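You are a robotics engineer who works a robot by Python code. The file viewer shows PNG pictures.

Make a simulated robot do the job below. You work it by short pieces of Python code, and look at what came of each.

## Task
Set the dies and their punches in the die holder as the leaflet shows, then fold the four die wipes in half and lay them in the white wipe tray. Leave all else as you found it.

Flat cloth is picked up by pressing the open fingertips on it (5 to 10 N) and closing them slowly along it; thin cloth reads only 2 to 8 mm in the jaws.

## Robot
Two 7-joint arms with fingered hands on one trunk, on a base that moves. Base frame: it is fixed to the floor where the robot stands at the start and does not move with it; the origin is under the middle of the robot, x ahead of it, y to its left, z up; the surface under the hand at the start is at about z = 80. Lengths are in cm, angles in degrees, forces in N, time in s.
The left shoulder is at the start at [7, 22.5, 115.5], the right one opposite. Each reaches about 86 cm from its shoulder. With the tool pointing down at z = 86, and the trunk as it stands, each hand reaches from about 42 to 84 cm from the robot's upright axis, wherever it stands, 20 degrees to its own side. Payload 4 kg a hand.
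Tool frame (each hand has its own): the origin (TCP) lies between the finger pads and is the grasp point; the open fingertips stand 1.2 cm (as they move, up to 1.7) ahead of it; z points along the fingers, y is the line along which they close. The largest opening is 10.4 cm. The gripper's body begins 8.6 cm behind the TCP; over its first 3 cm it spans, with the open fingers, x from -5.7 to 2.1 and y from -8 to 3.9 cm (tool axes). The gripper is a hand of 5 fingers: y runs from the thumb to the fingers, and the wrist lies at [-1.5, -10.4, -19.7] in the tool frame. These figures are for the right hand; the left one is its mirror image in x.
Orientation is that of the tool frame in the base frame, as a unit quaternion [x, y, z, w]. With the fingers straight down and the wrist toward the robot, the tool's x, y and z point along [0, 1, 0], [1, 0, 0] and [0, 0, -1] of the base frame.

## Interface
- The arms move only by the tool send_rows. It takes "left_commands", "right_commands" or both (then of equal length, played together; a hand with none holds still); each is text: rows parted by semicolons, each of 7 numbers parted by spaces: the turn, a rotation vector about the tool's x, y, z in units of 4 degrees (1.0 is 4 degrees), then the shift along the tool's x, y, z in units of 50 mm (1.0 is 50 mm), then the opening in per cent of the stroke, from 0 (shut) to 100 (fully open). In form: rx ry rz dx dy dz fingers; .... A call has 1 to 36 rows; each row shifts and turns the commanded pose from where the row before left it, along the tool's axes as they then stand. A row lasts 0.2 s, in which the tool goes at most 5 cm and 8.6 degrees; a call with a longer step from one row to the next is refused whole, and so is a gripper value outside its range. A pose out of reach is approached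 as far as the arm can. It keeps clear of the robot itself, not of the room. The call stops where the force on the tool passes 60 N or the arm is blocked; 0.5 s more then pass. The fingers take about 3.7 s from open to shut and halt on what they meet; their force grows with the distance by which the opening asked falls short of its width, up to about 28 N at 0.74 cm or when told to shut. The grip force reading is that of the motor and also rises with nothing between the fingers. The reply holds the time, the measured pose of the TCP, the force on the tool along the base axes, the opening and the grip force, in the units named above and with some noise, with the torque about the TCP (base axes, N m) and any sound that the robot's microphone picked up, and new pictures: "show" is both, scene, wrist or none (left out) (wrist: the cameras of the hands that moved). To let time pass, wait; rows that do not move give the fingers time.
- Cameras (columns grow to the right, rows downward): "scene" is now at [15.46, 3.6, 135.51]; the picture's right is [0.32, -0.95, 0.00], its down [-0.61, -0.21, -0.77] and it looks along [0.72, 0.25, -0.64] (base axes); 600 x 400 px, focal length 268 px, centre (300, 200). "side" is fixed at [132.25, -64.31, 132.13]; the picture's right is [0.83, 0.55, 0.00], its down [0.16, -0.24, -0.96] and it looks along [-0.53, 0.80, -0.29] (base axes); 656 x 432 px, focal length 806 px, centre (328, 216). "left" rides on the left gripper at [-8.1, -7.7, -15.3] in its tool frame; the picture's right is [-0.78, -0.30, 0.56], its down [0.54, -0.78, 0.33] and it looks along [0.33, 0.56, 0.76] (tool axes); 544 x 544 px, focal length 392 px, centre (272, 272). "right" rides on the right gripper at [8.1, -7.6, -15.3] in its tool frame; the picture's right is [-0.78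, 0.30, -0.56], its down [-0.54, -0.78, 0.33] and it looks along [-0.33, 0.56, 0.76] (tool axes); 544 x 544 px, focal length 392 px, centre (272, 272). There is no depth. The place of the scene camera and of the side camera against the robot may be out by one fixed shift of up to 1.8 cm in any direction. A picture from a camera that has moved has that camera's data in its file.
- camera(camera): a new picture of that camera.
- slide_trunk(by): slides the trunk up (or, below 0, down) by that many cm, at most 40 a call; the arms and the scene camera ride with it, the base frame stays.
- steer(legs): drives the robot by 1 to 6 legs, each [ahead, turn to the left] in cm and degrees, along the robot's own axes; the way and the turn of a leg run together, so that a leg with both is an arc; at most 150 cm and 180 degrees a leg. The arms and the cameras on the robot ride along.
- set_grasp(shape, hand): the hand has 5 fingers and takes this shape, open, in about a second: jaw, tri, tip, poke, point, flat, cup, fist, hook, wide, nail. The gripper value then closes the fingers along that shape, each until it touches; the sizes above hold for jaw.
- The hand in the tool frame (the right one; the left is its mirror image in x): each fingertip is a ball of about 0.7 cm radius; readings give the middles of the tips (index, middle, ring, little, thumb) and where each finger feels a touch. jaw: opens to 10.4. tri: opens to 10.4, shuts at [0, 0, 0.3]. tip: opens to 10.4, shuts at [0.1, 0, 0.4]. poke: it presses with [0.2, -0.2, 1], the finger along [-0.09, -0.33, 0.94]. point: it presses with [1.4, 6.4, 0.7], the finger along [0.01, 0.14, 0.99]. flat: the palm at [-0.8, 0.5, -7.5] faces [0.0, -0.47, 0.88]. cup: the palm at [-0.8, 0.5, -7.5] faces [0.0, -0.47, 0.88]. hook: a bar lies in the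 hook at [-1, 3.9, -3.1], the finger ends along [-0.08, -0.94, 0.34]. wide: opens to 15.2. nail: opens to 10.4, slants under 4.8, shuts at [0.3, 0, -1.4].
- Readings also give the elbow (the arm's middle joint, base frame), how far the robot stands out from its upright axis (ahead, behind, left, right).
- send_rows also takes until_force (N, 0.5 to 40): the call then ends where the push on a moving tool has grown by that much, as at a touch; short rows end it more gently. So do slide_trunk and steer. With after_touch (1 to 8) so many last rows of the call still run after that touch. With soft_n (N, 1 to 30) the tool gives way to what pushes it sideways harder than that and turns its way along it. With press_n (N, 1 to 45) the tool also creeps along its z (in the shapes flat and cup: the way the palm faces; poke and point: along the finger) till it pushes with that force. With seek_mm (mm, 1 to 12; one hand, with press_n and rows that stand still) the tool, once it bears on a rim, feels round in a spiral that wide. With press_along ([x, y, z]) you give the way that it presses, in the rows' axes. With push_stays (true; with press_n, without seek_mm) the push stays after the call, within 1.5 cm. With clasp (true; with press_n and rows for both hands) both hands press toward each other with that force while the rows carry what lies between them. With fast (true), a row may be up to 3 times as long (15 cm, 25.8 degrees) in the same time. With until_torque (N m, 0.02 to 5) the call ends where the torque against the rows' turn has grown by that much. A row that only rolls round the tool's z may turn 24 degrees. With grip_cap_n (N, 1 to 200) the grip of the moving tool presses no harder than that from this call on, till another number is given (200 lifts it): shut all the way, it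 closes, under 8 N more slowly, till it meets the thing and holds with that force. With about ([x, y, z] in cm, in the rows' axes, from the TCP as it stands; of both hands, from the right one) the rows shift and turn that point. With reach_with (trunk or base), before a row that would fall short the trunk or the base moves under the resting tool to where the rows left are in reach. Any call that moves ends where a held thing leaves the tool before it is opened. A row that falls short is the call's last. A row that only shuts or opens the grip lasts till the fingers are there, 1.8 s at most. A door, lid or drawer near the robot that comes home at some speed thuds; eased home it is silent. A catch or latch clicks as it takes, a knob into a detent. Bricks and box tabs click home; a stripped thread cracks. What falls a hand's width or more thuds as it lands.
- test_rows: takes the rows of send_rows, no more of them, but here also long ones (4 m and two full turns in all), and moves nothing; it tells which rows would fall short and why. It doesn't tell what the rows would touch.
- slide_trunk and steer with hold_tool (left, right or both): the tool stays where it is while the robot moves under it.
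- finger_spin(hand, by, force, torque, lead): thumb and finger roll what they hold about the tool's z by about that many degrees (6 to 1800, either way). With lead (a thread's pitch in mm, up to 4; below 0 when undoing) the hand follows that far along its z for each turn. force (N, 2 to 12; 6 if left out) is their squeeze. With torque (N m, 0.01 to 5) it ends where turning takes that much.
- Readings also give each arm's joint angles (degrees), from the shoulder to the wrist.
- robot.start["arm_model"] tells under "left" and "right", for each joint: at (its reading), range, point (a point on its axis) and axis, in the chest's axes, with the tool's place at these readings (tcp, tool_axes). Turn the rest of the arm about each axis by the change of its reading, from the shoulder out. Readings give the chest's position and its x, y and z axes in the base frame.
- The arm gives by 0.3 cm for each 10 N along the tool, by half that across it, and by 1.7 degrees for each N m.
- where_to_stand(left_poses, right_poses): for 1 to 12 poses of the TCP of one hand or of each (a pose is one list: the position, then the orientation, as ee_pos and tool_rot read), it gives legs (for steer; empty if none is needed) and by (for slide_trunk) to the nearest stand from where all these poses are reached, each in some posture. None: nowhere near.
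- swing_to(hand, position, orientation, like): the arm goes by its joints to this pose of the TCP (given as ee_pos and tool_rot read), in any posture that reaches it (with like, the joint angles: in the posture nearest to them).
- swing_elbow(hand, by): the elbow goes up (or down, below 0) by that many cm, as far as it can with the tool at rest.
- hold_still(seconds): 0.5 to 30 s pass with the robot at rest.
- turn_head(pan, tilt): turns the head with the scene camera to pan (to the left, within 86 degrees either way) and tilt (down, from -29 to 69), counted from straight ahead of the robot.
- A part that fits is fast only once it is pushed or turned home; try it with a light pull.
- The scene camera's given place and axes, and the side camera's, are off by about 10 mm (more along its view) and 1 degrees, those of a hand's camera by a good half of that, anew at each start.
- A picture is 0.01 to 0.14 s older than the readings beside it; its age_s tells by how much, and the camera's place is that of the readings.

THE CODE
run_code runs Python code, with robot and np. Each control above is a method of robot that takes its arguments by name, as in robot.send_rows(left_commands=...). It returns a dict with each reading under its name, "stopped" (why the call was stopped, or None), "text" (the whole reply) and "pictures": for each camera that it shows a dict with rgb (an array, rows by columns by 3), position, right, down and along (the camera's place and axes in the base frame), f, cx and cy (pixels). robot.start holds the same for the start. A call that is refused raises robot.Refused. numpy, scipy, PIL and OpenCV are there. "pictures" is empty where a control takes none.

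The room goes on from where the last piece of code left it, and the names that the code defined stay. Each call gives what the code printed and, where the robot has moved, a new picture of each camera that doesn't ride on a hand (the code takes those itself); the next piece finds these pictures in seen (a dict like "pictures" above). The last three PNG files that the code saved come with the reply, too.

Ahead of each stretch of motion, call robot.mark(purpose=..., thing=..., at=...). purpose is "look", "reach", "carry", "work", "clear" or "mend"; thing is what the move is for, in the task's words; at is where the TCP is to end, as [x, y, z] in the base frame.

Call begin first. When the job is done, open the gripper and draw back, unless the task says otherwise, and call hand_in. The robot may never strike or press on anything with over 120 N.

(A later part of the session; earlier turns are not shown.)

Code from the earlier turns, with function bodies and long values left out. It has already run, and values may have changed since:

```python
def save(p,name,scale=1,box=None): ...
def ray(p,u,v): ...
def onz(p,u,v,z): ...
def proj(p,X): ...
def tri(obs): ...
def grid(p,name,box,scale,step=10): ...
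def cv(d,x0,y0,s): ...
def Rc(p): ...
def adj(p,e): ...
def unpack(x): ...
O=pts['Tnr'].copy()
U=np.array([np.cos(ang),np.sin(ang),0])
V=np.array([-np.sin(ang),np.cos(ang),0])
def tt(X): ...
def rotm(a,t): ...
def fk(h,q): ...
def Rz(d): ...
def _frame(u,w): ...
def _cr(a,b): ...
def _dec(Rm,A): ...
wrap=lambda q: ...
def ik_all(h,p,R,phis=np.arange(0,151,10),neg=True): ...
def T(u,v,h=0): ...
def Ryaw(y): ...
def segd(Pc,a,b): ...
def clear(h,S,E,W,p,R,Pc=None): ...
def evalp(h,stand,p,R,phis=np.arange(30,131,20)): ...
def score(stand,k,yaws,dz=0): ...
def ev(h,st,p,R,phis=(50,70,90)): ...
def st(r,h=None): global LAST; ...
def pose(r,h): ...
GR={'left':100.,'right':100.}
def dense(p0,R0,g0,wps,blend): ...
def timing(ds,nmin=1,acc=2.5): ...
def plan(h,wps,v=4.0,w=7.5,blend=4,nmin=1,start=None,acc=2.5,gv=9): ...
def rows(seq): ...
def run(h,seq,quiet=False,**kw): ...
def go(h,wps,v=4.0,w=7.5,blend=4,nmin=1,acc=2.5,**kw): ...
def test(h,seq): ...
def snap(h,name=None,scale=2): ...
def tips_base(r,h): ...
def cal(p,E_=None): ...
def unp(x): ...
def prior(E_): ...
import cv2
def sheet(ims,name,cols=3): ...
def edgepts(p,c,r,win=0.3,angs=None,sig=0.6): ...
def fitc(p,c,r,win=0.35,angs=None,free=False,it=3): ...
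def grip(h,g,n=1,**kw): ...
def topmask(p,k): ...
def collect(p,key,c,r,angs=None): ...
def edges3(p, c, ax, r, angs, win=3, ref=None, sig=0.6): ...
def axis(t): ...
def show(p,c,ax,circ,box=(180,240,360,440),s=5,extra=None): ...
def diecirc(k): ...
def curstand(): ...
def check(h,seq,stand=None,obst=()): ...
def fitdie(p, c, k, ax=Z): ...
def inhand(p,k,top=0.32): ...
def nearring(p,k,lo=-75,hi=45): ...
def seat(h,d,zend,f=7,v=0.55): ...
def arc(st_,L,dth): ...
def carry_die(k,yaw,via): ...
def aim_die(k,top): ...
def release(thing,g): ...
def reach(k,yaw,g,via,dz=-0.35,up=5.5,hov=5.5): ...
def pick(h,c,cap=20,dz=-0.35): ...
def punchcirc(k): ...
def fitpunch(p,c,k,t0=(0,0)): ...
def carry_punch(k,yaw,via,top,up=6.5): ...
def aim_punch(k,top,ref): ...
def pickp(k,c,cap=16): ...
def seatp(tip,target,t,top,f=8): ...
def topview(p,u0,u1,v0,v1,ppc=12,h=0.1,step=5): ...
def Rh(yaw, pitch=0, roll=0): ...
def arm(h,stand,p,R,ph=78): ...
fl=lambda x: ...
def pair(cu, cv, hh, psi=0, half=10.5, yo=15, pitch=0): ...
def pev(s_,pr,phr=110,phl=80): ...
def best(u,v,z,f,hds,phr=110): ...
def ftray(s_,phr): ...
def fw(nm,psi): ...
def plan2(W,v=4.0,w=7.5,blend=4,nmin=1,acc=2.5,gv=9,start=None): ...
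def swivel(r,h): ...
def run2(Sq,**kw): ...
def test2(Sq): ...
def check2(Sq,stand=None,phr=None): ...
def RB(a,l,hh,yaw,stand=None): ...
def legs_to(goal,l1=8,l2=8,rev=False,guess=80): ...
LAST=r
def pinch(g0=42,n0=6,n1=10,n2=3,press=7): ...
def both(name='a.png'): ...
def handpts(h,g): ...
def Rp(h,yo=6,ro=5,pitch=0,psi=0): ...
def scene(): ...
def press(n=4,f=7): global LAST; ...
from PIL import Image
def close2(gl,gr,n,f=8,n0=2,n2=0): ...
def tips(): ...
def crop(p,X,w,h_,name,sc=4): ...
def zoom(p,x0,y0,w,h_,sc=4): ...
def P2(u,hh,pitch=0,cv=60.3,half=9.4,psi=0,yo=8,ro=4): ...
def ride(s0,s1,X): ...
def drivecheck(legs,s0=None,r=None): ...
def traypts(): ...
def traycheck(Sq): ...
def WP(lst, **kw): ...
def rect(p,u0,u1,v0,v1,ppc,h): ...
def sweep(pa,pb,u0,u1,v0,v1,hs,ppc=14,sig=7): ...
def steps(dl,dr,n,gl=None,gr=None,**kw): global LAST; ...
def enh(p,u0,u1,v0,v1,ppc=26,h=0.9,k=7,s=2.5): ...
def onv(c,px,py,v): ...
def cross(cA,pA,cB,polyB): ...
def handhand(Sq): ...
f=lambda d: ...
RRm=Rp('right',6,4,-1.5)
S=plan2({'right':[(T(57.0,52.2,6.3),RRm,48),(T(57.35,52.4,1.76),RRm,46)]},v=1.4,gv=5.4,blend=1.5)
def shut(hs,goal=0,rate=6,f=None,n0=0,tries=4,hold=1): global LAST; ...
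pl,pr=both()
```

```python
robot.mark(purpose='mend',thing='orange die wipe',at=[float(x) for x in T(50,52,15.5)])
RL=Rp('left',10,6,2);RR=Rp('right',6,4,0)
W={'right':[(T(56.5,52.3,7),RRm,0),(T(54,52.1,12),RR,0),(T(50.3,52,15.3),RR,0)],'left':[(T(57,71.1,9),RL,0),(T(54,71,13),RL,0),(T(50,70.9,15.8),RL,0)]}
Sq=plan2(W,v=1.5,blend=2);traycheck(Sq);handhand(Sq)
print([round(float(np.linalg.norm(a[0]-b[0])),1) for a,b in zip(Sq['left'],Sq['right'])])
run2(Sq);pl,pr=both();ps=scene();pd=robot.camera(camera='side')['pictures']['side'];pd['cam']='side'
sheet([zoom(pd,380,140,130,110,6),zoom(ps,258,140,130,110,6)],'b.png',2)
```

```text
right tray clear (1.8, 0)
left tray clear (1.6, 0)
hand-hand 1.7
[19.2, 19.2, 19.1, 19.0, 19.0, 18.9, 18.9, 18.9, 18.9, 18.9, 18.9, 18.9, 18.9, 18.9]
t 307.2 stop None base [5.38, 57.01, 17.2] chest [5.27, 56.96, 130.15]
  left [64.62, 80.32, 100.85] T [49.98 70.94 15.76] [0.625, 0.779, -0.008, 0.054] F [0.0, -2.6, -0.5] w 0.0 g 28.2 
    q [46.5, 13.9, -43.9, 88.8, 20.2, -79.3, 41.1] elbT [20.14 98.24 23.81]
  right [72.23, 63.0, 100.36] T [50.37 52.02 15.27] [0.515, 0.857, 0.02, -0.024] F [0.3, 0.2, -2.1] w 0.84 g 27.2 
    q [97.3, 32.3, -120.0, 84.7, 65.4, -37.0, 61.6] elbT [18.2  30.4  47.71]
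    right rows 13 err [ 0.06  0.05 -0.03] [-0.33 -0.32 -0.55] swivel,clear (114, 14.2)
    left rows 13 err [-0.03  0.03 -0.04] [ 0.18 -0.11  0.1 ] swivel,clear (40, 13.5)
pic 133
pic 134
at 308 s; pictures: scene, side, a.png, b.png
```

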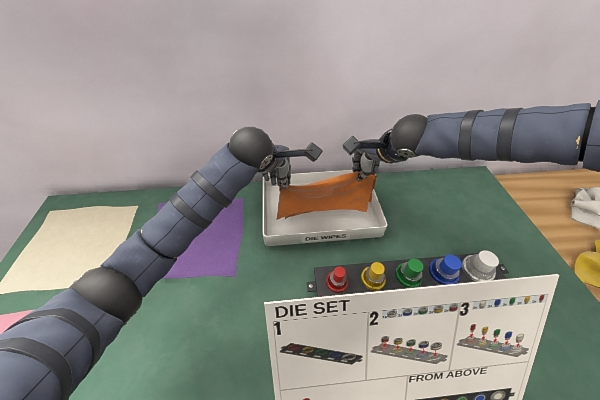

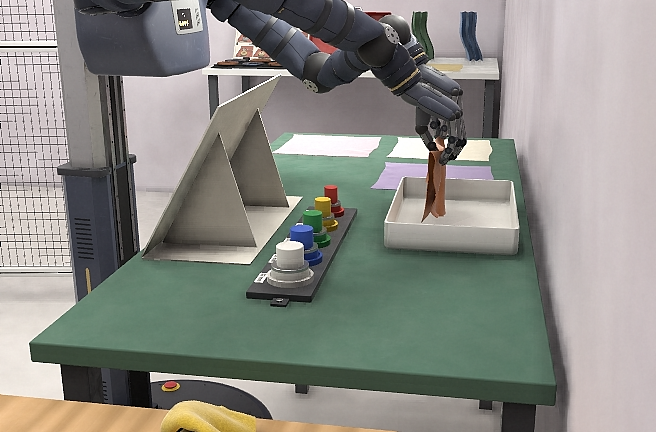

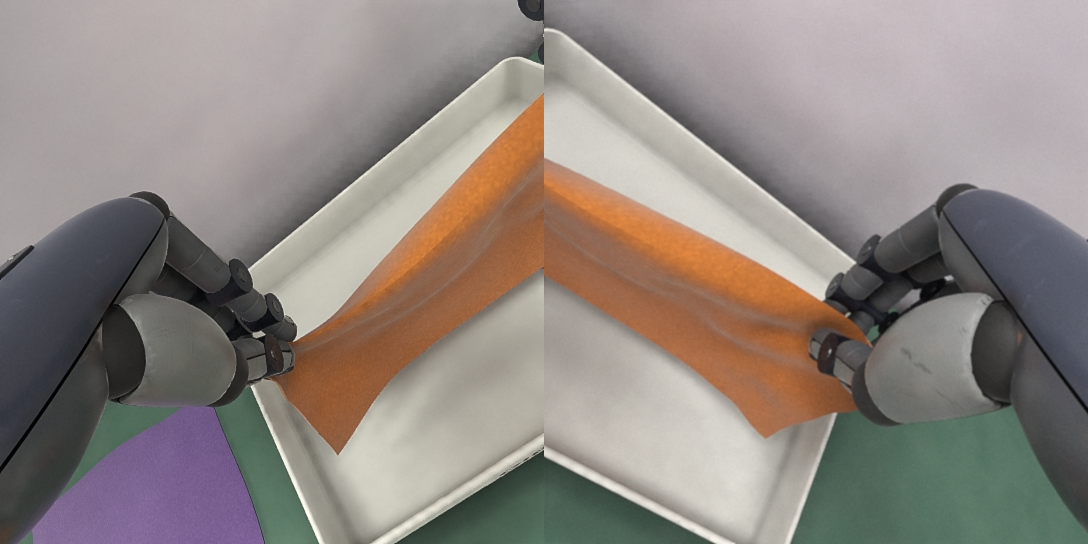

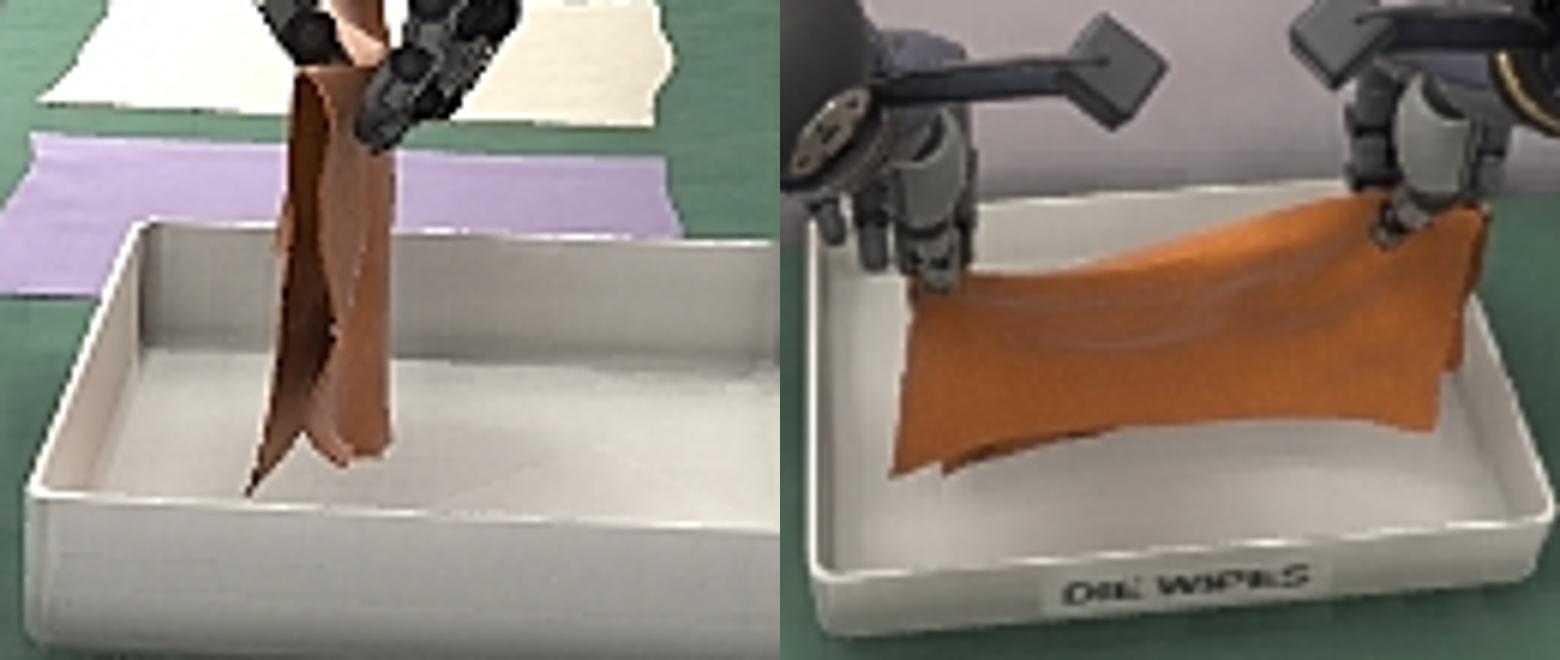

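```python
cs,cd,cl,cr=cal(ps),cal(pd),cal(pl),cal(pr)
for nm,obs in [('near left',[(cs,276.3,219.7),(cl,338,456)]),('near right',[(cs,367.2,211.7),(cr,222,438),(cd,421.2,222.8)]),('far right',[(cs,371.3,201.3),(cd,437.8,217.8)])]:
    X,e=tri(obs);print(nm,tt(X),e)
for u in (48,49,50,51): 
    o,d=ray(cs,285.5,219.2);t=(u-tt(o)[0])/(d@U);print('far left',tt(o+t*d))
tips()
```

```text
near left [46.85 73.59  5.12] [array([-0.1, -0. ]), array([ 0.3, -0. ])]
near right [47.88 48.37  4.08] [array([-0.7,  0.5]), array([3.1, 0.9]), array([ 0.2, -0.2])]
far right [50.69 46.58  5.56] [array([-0.2, -0.5]), array([-0.7,  0.5])]
far left [48.   71.1   3.51]
far left [49.   71.1   2.21]
far left [50.  71.1  0.9]
far left [51.  71.1 -0.4]
left [array([50.39, 70.1 , 15.31]), array([50.23, 72.19, 15.23]), array([50.48, 73.68, 15.52]), array([50.85, 75.3 , 16.64]), array([49.39, 70.97, 15.38])]
right [array([51.65, 52.49, 14.82]), array([51.71, 51.02, 14.93]), array([51.39, 49.36, 15.13]), array([51.81, 47.9 , 16.14]), array([50.3 , 52.14, 15.43])]
at 308 s; pictures: none, as the robot has not moved
```

```python
robot.mark(purpose='carry',thing='orange die wipe',at=[float(x) for x in T(57.2,52.4,3)])
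RL2=Rp('left',10,6,3);RR2=Rp('right',6,4,3)
W={'left':[(T(44.5,71.2,16.4),RL,0),(T(46,71.3,14.9),RL,0),(T(49.3,71.3,11),RL,0),(T(53.5,71.2,8),RL2,0)],
   'right':[(T(44.5,52.3,15.7),RR,0),(T(46,52.4,14.2),RR,0),(T(49.3,52.4,10.8),RR,0),(T(53.8,52.3,8),RR2,0)]}
Sq=plan2(W,v=1.3,blend=1.2);traycheck(Sq);handhand(Sq);check2(Sq)
run2(Sq);pl,pr=both();ps=scene();pd=robot.camera(camera='side')['pictures']['side'];pd['cam']='side'
sheet([zoom(pd,380,140,130,110,6),zoom(ps,258,140,130,110,6)],'b.png',2)
sheet([topview(pl,40,66,43,79,16,h=0.6),topview(pr,40,66,43,79,16,h=0.6),topview(ps,40,66,43,79,16,h=0.6)],'c.png',2)
```

```text
left tray clear (3.2, 16)
right tray clear (4.2, 16)
hand-hand 1.5
left phi 40 reach max 53.6 margin 30 arm clear 12.1 hand clear (14.6, 6)
right phi 114 reach max 54.6 margin 25 arm clear 9.9 hand clear (15.0, 6)
hand-hand 1.5 rows 16
t 311.4 stop None base [5.38, 57.01, 17.2] chest [5.25, 56.96, 129.97]
  left [67.83, 81.84, 93.12] T [53.53 71.11  8.03] [0.628, 0.776, -0.002, 0.06] F [-0.3, -0.3, 0.2] w 0.0 g 28.1 
    q [44.3, 11.5, -44.8, 73.9, 17.9, -63.8, 37.6] elbT [19.35 96.83 22.51]
  right [75.13, 64.59, 93.04] T [53.66 52.38  7.95] [0.508, 0.86, 0.041, -0.015] F [0.0, -0.1, -1.4] w 0.84 g 28.2 
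    q [87.3, 26.1, -120.5, 70.9, 60.0, -27.7, 62.6] elbT [20.09 33.4  42.41]
    left rows 16 err [ 0.06 -0.07  0.03] [-0.08 -0.17 -0.34] swivel,clear (39, 13.8)
    right rows 16 err [-0.16  0.02 -0.05] [0.07 0.3  0.23] swivel,clear (116, 10.2)
pic 135
pic 136
at 312 s; pictures: scene, side, a.png, b.png, c.png
```

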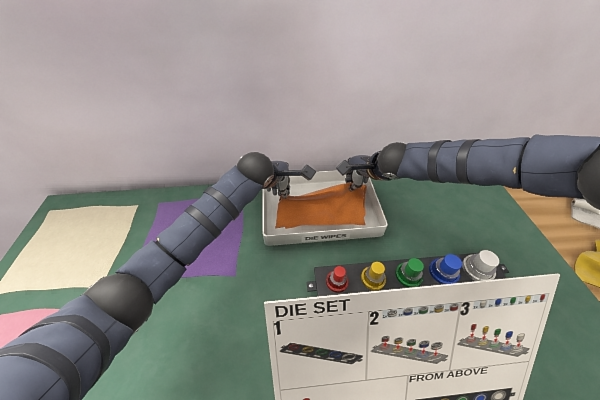

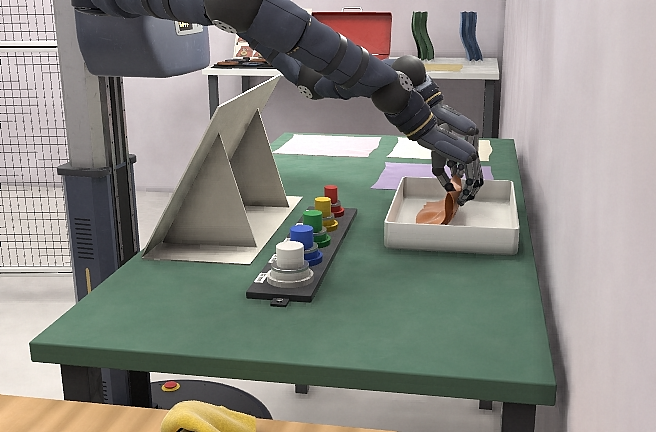

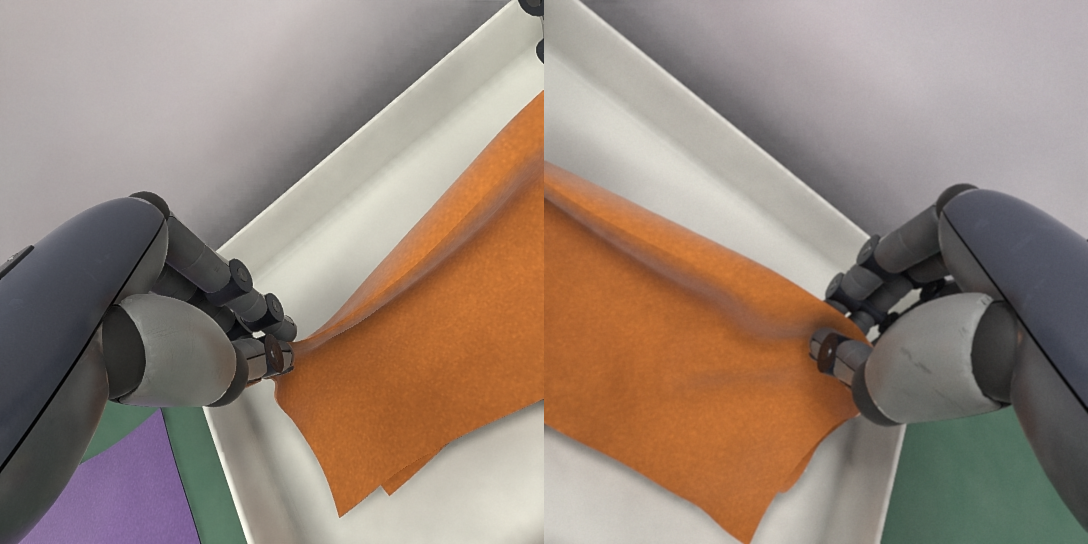

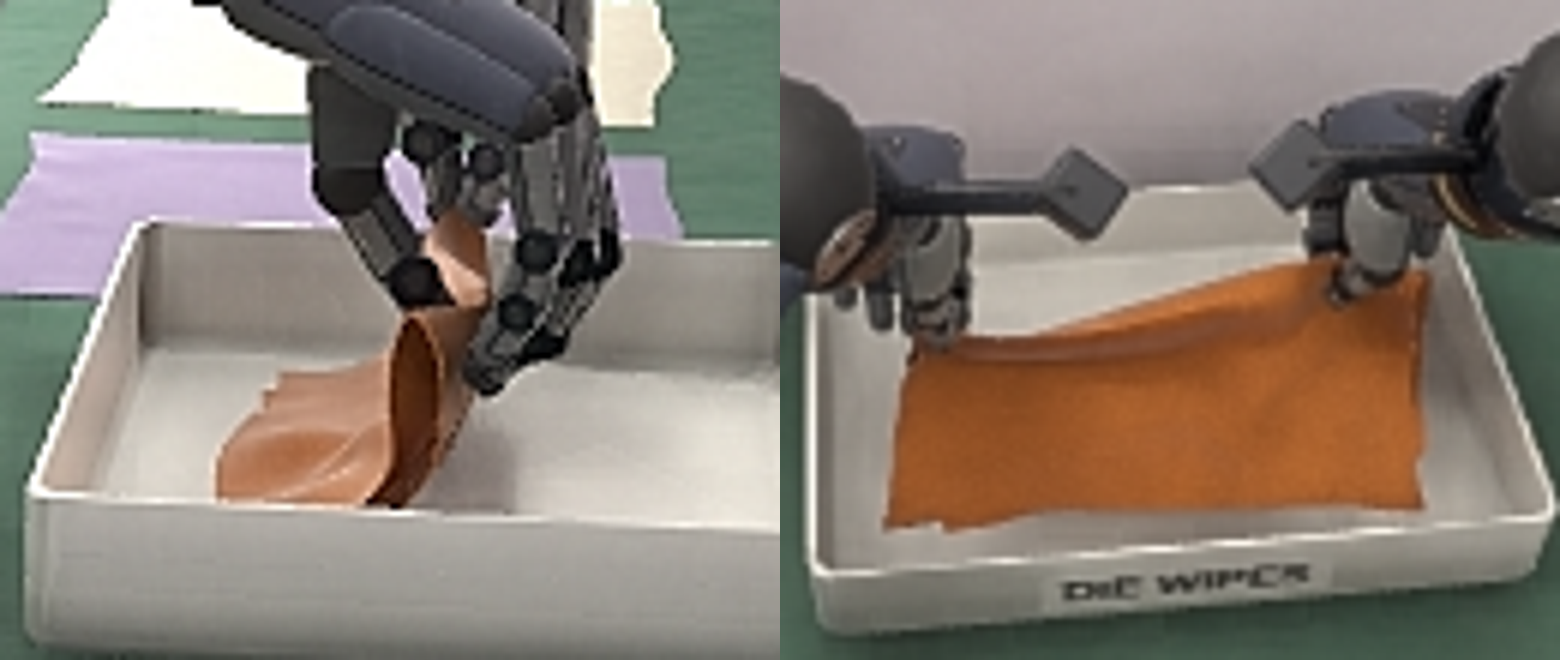

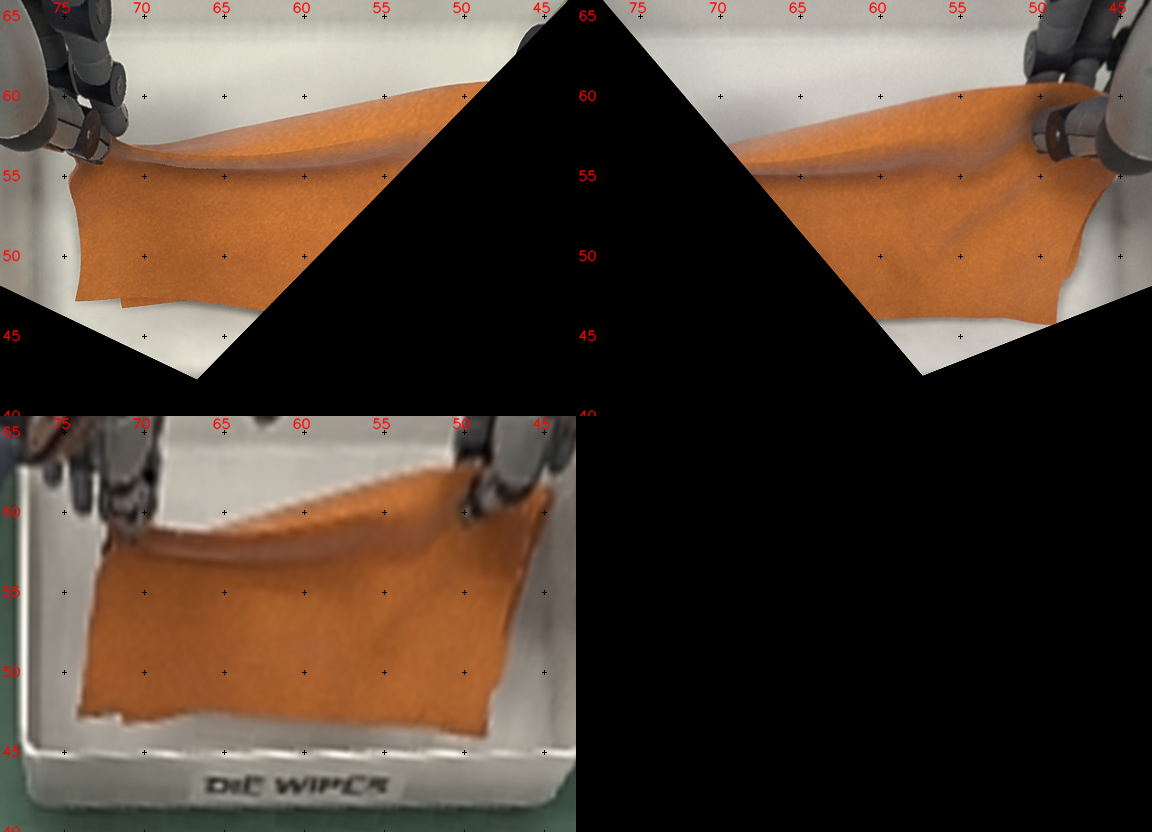

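```python
RL3=Rp('left',10,6,7);RR3=Rp('right',6,4,7)
W={'left':[(T(56.3,71.0,5),RL3,0),(T(57.4,70.9,3.0),RL3,0)],'right':[(T(56.6,52.4,5.2),RR3,0),(T(57.8,52.4,2.9),RR3,0)]}
Sq=plan2(W,v=1.2,blend=1.2);traycheck(Sq);handhand(Sq);check2(Sq)
run2(Sq)
robot.mark(purpose='clear',thing='orange die wipe',at=[float(x) for x in T(55,51.8,13)])
W={'left':[(T(58.2,70.9,3.2),RL3,30),(T(58.3,70.9,4.2),RL3,42),(T(58.2,70.9,8),RL3,50),(T(54.5,71,13),Rp('left',8,4,1),70)],
   'right':[(T(58.3,52.4,3.1),RR3,30),(T(58.3,52.4,4.2),RR3,42),(T(58.2,52.3,8),RR3,50),(T(54.5,51.7,13),Rp('right',8,4,1),70)]}
Sq=plan2(W,v=1.6,gv=5.4,blend=1.2);traycheck(Sq);handhand(Sq)
run2(Sq);pl,pr=both();ps=scene();pd=robot.camera(camera='side')['pictures']['side'];pd['cam']='side'
sheet([zoom(pd,380,140,130,110,6),zoom(ps,258,140,130,110,6)],'b.png',2)
sheet([topview(pl,40,66,43,79,16,h=0.6),topview(pr,40,66,43,79,16,h=0.6),topview(ps,40,66,43,79,16,h=0.6)],'c.png',2)
```

```text
left tray clear (1.0, 6)
right tray clear (2.2, 7)
hand-hand 1.2
left phi 39 reach max 58.1 margin 30 arm clear 13.5 hand clear (20.9, 0)
right phi 116 reach max 59.2 margin 26 arm clear 6.4 hand clear (20.9, 0)
hand-hand 1.2 rows 9
t 317.4 stop None base [5.38, 57.01, 17.2] chest [5.21, 56.94, 130.07]
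  left [71.44, 83.14, 88.16] T [57.36 70.93  3.07] [0.627, 0.775, 0.027, 0.073] F [0.7, -1.1, 3.1] w 0.0 g 27.8 
    q [45.9, 7.1, -46.5, 57.0, 14.5, -48.5, 37.0] elbT [19.93 94.32 23.11]
  right [78.96, 66.21, 88.0] T [57.82 52.41  2.91] [0.508, 0.859, 0.068, 0.009] F [1.4, 0.4, -0.8] w 0.84 g 28.2 
    q [78.8, 17.5, -121.1, 52.0, 59.6, -18.6, 60.4] elbT [21.34 37.98 37.81]
    left rows 9 err [-0.05  0.01  0.07] [ 0.04  0.28 -0.12] swivel,clear (40, 13.5)
    right rows 9 err [0.01 0.01 0.01] [-0.2   0.06  0.02] swivel,clear (118, 6.8)
left tray clear (1.0, 0)
right tray clear (1.4, 10)
hand-hand 1.2
t 321.4 stop None base [5.38, 57.01, 17.2] chest [5.27, 56.95, 130.2]
  left [68.76, 82.14, 97.89] T [54.5  71.03 12.8 ] [0.611, 0.791, -0.007, 0.035] F [1.0, -1.8, -0.2] w 7.18 g 0.2 
    q [49.8, 9.5, -43.9, 73.4, 18.7, -72.5, 38.1] elbT [21.41 95.54 25.01]
  right [76.23, 64.29, 98.07] T [54.56 51.68 12.98] [0.495, 0.868, 0.03, -0.02] F [0.8, 0.1, -2.0] w 7.35 g 0.1 
    q [93.5, 26.6, -121.7, 70.9, 75.1, -29.2, 49.2] elbT [20.07 33.09 45.91]
    left rows 17 err [-0.01  0.03 -0.2 ] [ 0.22 -0.22  0.14] swivel,clear (39, 13.9)
    right rows 17 err [ 0.06  0.01 -0.02] [ 0.05 -0.33  0.03] swivel,clear (117, 13.7)
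pic 137
pic 138
at 321 s; pictures: scene, side, a.png, b.png, c.png
```

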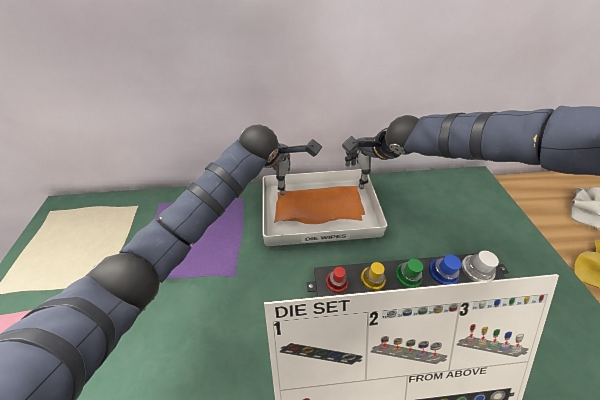

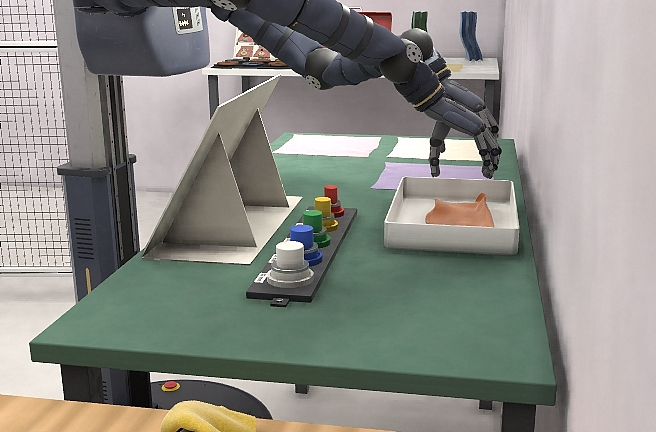

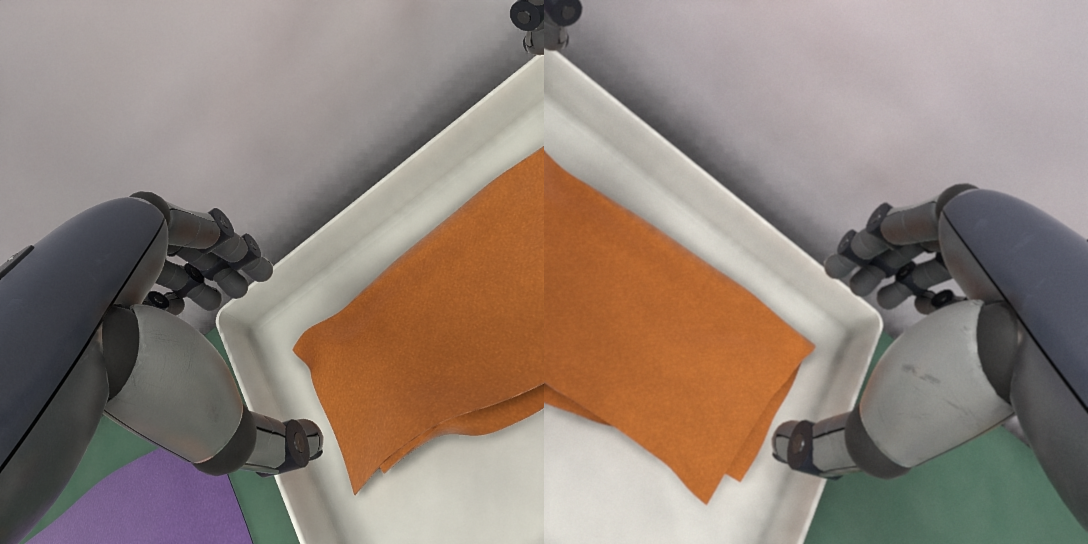

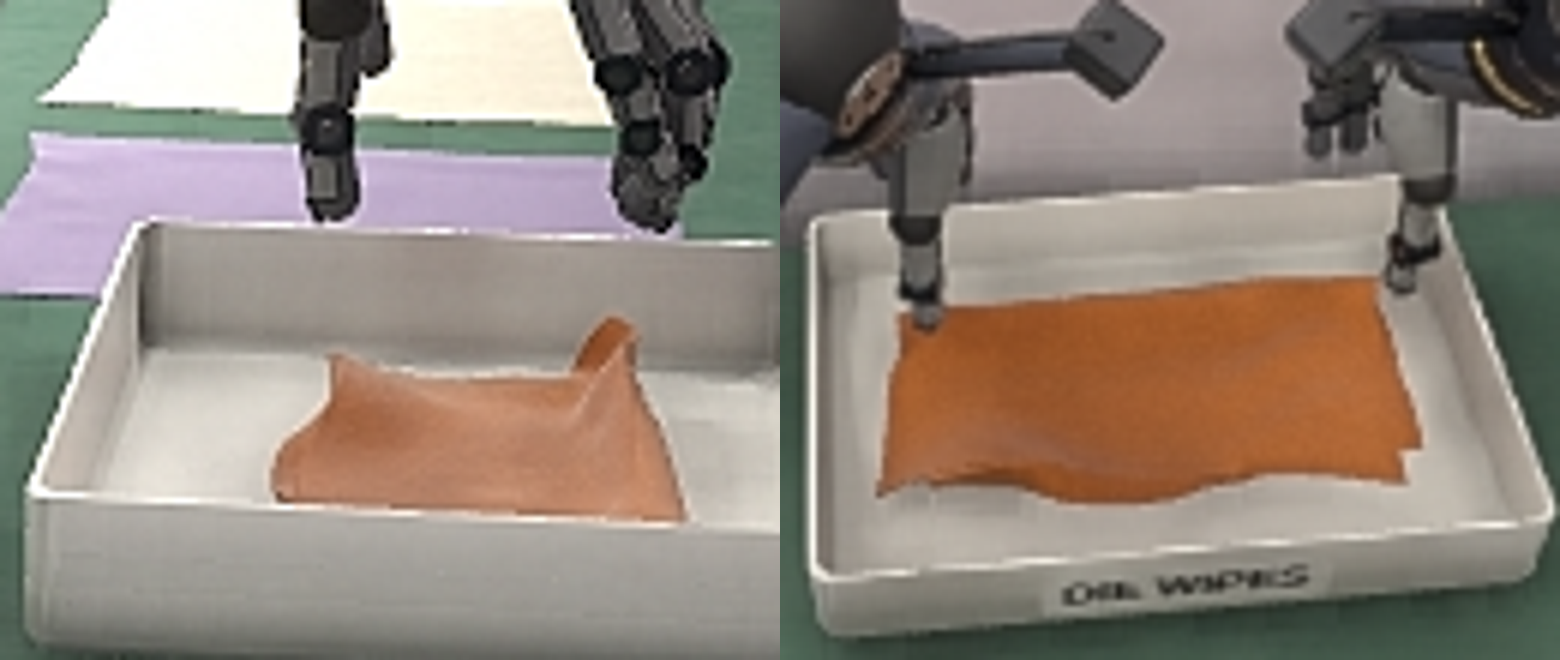

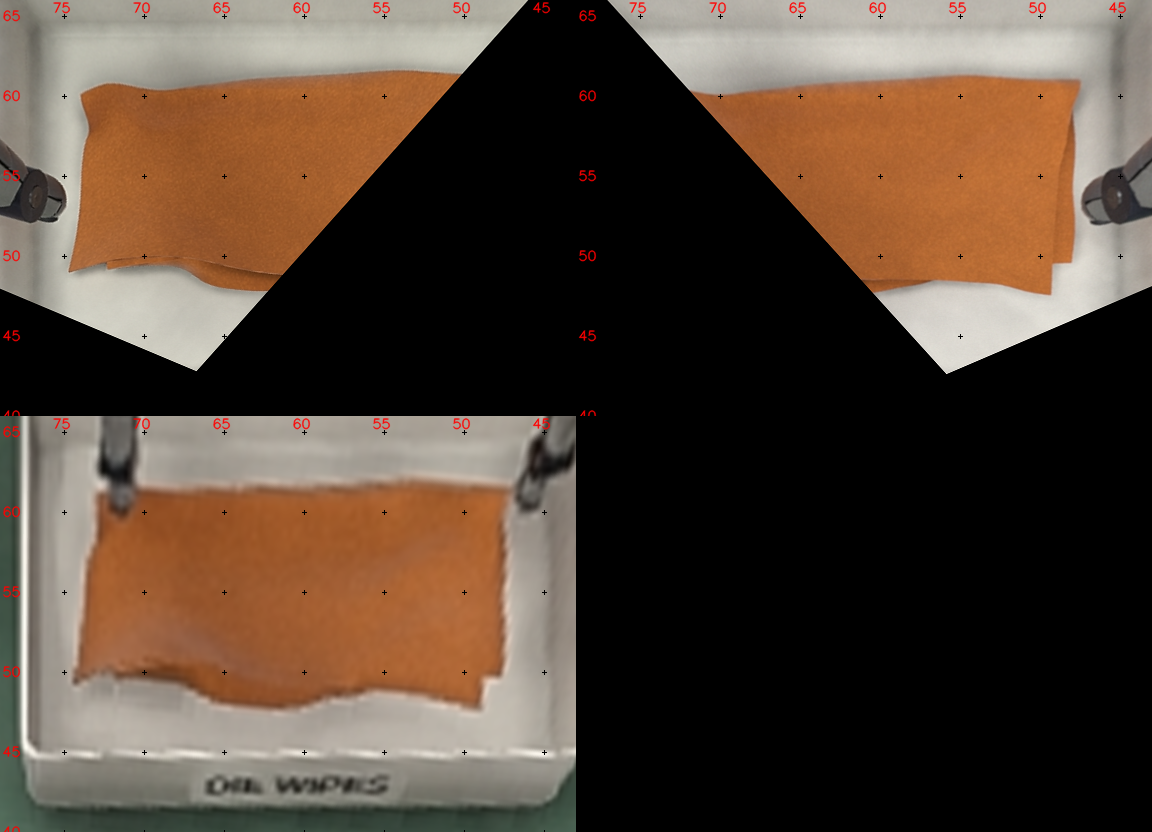

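```python
s0=curstand();print(s0)
for hd in(-5,0,3,6,9,12,16,20):
    s_=(s0[0],s0[1],hd,130)
    print(hd,'purple',pev(s_,P2(47.4,1.3,1,cv=97,half=9.7),112,42)[1],'tray',pev(s_,P2(57.5,3,7,cv=61.3,half=9.7),112,42)[1])
Image.fromarray(topview(ps,25,68,78,146,14,h=0.2)).save('a.png')
```

```text
(np.float64(-13.795791142809616), np.float64(72.09649036305674), np.float64(-5.239558020396608), 130.2)
-5 purple [(62, -1, -9.0), (51, 58, 27.3)] tray [(59, 32, 5.8), (58, 30, 13.2)]
0 purple [(60, 8, 5.8), (53, 57, 28.5)] tray [(57, 33, 6.6), (60, 22, 11.9)]
3 purple [(59, 13, 6.6), (54, 55, 29.0)] tray [(56, 33, 7.1), (61, 17, 10.9)]
6 purple [(58, 17, 7.3), (54, 52, 29.5)] tray [(55, 34, 7.5), (63, 12, 9.6)]
9 purple [(57, 22, 7.8), (55, 50, 29.9)] tray [(54, 35, 7.8), (64, 5, 7.9)]
12 purple [(56, 26, 8.4), (56, 47, 30.1)] tray [(53, 35, 8.1), (65, -1, -9.0)]
16 purple [(54, 26, 8.9), (58, 42, 30.3)] tray [(52, 37, 8.4), (66, -1, -9.0)]
20 purple [(53, 26, 9.4), (59, 37, 30.1)] tray [(51, 40, 8.7), (68, -1, -9.0)]
at 321 s; pictures: a.png
```

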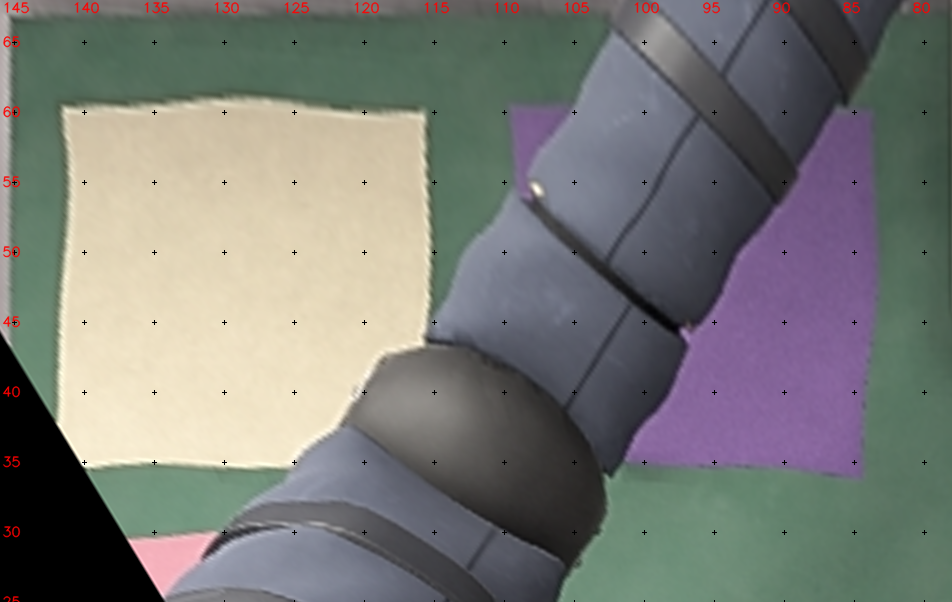

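```python
robot.mark(purpose='reach',thing='purple die wipe',at=[float(x) for x in T(47.3,87,1.2)])
drivecheck([[0,9.2]])
r=robot.steer(legs=[[0,9.2]]);st(r);print(curstand())
Sq=plan2(WP([(48,12,1,64,88,2),(47.2,8.5,1.2,63,96.7,0)],half=9.7),v=3.2,gv=5.4,blend=4);traycheck(Sq);handhand(Sq);check2(Sq);test2(Sq)
```

```text
end stand [-13.8  72.1   4.  130.2]
left arm 13.9 hand 22.7 max u 59.4 end [53.79 81.96 12.8 ]
right arm 13.7 hand 22.9 max u 61.9 end [56.94 62.87 12.98]
t 322.8 stop None base [5.36, 57.24, 26.6] chest [5.2, 57.11, 130.2]
  left [63.76, 92.23, 97.91] T [53.75 82.27 12.82] [0.544, 0.838, -0.005, 0.037] F [1.1, -2.5, 0.5] w 7.18 g 0.1 
    q [49.8, 9.5, -43.8, 73.4, 18.7, -72.6, 38.1] elbT [ 17.17 100.98  25.01]
  right [74.01, 75.85, 98.13] T [56.94 63.21 13.04] [0.423, 0.906, 0.028, -0.023] F [1.8, 0.1, -1.4] w 7.35 g 0.0 
    q [93.6, 26.6, -121.6, 71.1, 75.0, -29.3, 49.2] elbT [25.92 39.11 45.91]
(np.float64(-13.799127324882285), np.float64(72.27110098670026), np.float64(4.1071295346935806), 130.2)
left tray clear (7.6, 0)
right tray clear (4.9, 7)
hand-hand 1.3
left phi 38 reach max 53.7 margin 32 arm clear 17.7 hand clear (23.0, 0)
right phi 117 reach max 55.7 margin 18 arm clear 11.8 hand clear (16.0, 9)
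hand-hand 1.3 rows 11
every row is in reach
at 323 s; pictures: scene, side
```

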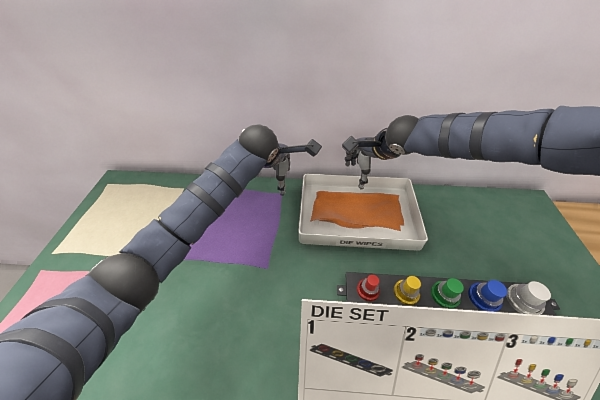

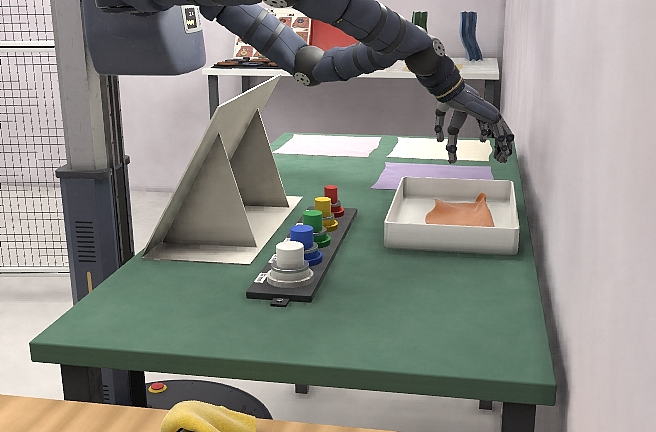

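```python
Sq=plan2(WP([(47,13,1,64,88,2),(44.5,12,1.2,63,96.7,0)],half=9.7),v=3.2,gv=5.4,blend=4);traycheck(Sq);handhand(Sq);check2(Sq)
run2(Sq);pl,pr=both()
sheet([topview(pl,31,64,80,113,18,h=0.2),topview(pr,31,64,80,113,18,h=0.2)],'b.png',2)
```

```text
left tray clear (7.6, 0)
right tray clear (6.2, 7)
hand-hand 1.3
left phi 38 reach max 53.7 margin 32 arm clear 17.7 hand clear (22.4, 5)
right phi 117 reach max 54.4 margin 20 arm clear 13.6 hand clear (14.2, 10)
hand-hand 1.3 rows 11
t 325.5 stop None base [5.36, 57.24, 26.6] chest [5.24, 57.0, 130.21]
  left [45.97, 110.9, 97.13] T [ 44.47 106.33  12.04] [0.612, 0.79, -0.007, 0.034] F [1.7, -1.5, 0.8] w 6.53 g 0.0 
    q [32.5, 44.4, -28.1, 92.5, 48.7, -64.1, 11.5] elbT [  4.37 118.42  25.61]
  right [53.38, 92.95, 97.07] T [44.44 86.91 11.98] [0.493, 0.869, 0.028, -0.023] F [1.6, -0.2, -1.5] w 6.53 g 0.1 
    q [89.4, -0.9, -115.0, 76.7, 52.2, -57.2, 95.3] elbT [27.5  54.91 43.91]
    left rows 11 err [ 0.   -0.08  0.04] [ 0.22  0.05 -0.02] swivel,clear (54, 31.5)
    right rows 11 err [-0.02 -0.11 -0.02] [-0.06  0.26  0.3 ] swivel,clear (110, 12.5)
pic 139
pic 140
at 325 s; pictures: scene, side, a.png, b.png
```

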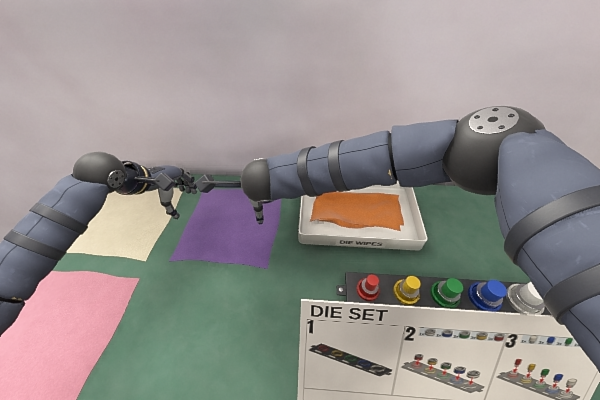

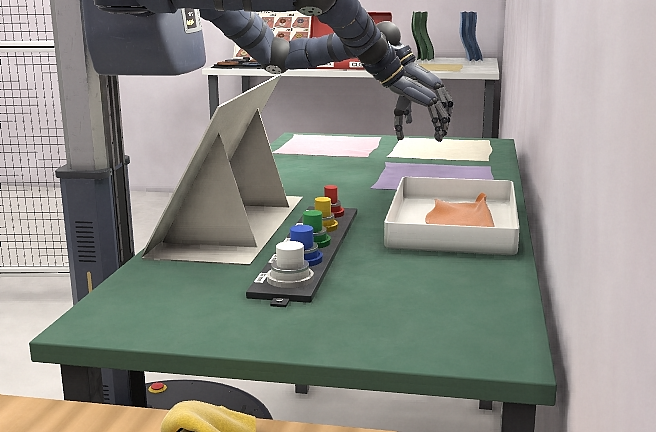

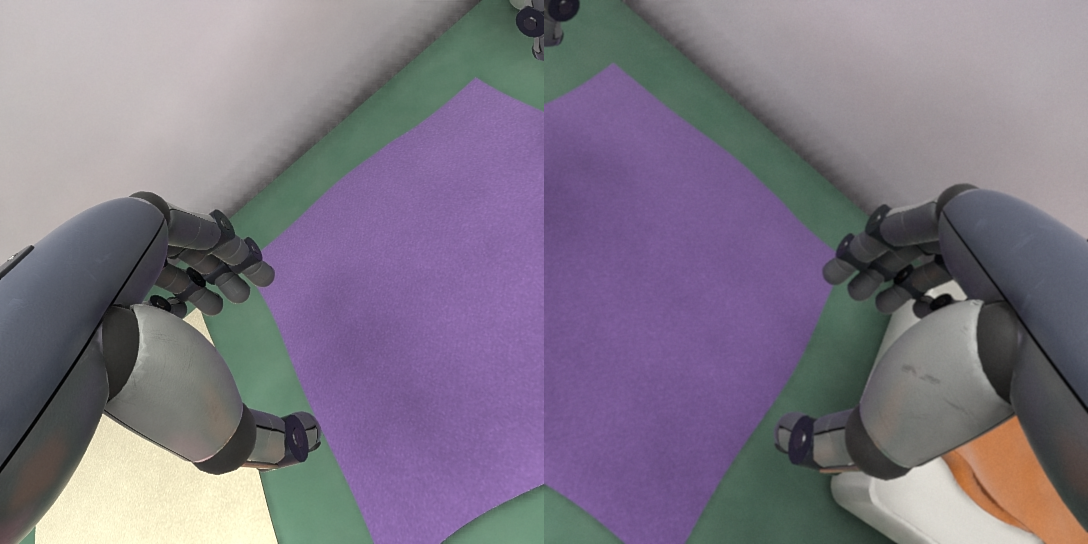

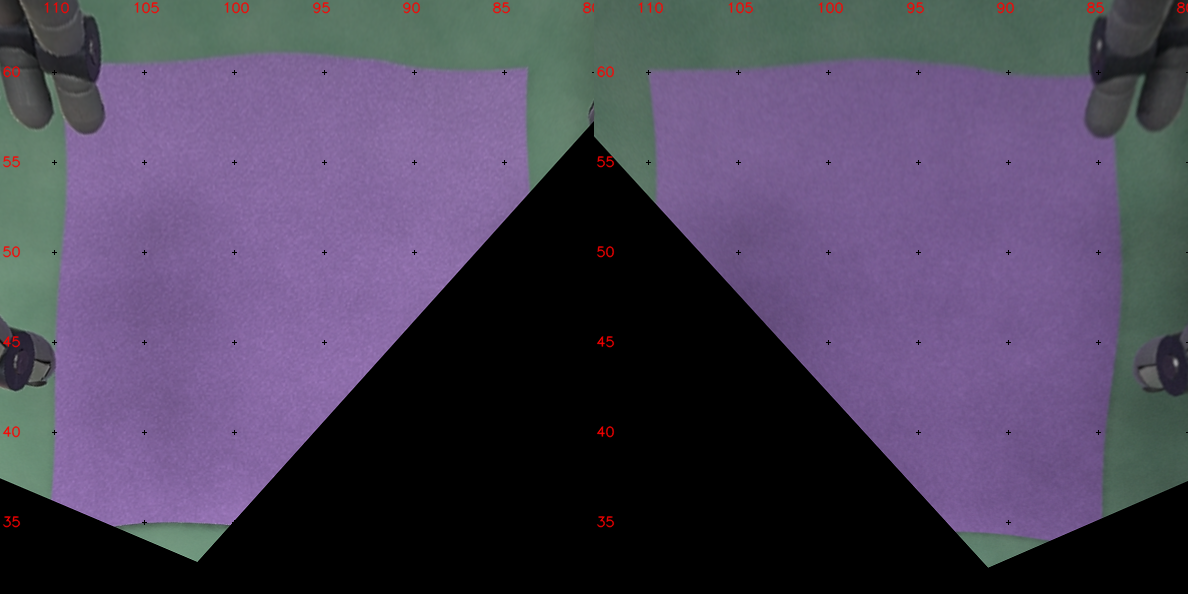

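```python
import matplotlib;matplotlib.use('Agg');import matplotlib.pyplot as plt
def edge(p,axis,a0,a1,b0,b1,key):
    q=cal(p);A=np.arange(a0,a1,0.05);B=np.arange(b0,b1,0.02 if b1>b0 else -0.02)
    uu,vv=(A[:,None]+0*B[None],B[None]+0*A[:,None]) if axis=='u' else (B[None]+0*A[:,None],A[:,None]+0*B[None])
    X=O+np.array([0,0,0.2])+uu[...,None]*U+vv[...,None]*V;uv=proj(q,X)-0.5
    im=cv2.remap(p['rgb'].astype(np.float32),uv[...,0].astype(np.float32),uv[...,1].astype(np.float32),cv2.INTER_LINEAR)
    s=key(im);lo=np.median(s[:,-15:]);hi=np.median(s[:,:15]);f=np.clip((s-lo)/(hi-lo),0.3,0.7);f=(f-0.3)/0.4
    return A,b0+np.sign(b1-b0)*f.sum(1)*0.02
key=lambda im:(im[...,2]+im[...,0]-2*im[...,1])/(im.sum(-1)+1)
fig,ax=plt.subplots(4,2,figsize=(14,10))
from scipy.ndimage import gaussian_filter1d as gf
for i,(p,axs,a0,a1,b0,b1) in enumerate([(pl,'u',37,56,108.3,111),(pr,'u',35.5,56,85.5,82.9),(pl,'v',84,107,59.2,62),(pr,'v',86,109.6,59,61.6)]):
    A,e=edge(p,axs,a0,a1,b0,b1,key);ax[i,0].plot(A,e);ax[i,1].plot(A,gf(e,7,order=1)/0.05);ax[i,1].grid()
plt.savefig('a.png',dpi=80)
```

```text
Traceback (most recent call last):
  File "code134", line 1, in <module>
    import matplotlib;matplotlib.use('Agg');import matplotlib.pyplot as plt
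    ^^^^^^^^^^^^^^^^^
ModuleNotFoundError: No module named 'matplotlib'
at 325 s; pictures: none, as the robot has not moved
```

```python
def edge(p,axis,a0,a1,b0,b1,key):
    q=cal(p);A=np.arange(a0,a1,0.05);B=np.arange(b0,b1,0.02 if b1>b0 else -0.02)
    uu,vv=(A[:,None]+0*B[None],B[None]+0*A[:,None]) if axis=='u' else (B[None]+0*A[:,None],A[:,None]+0*B[None])
    X=O+np.array([0,0,0.2])+uu[...,None]*U+vv[...,None]*V;uv=proj(q,X)-0.5
    im=cv2.remap(p['rgb'].astype(np.float32),uv[...,0].astype(np.float32),uv[...,1].astype(np.float32),cv2.INTER_LINEAR)
    s=key(im);lo=np.median(s[:,-15:]);hi=np.median(s[:,:15]);f=np.clip((s-lo)/(hi-lo),0.3,0.7);f=(f-0.3)/0.4
    return A,b0+np.sign(b1-b0)*f.sum(1)*0.02
key=lambda im:(im[...,2]+im[...,0]-2*im[...,1])/(im.sum(-1)+1)
from scipy.ndimage import gaussian_filter1d as gf
img=np.full((1000,1300,3),255,np.uint8)
for i,(p,axs,a0,a1,b0,b1) in enumerate([(pl,'u',37,56,108.3,111),(pr,'u',35.5,56,85.5,82.9),(pl,'v',84,107,59.2,62),(pr,'v',86,109.6,59,61.6)]):
    A,e=edge(p,axs,a0,a1,b0,b1,key);d=gf(e,7,order=1)/0.05;z=34 if axs=='u' else 83.6
    cv2.polylines(img,[np.c_[(A-z)*48,125+250*i-d*500].astype(np.int32)],False,(200,0,0),1)
    for k in range(27): cv2.line(img,(k*48,250*i+120),(k*48,250*i+130),(0,0,0));cv2.putText(img,str(k),(k*48,250*i+245),0,0.4,(0,0,0))
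Image.fromarray(img).save('a.png')
```

```text
at 325 s; pictures: a.png
```

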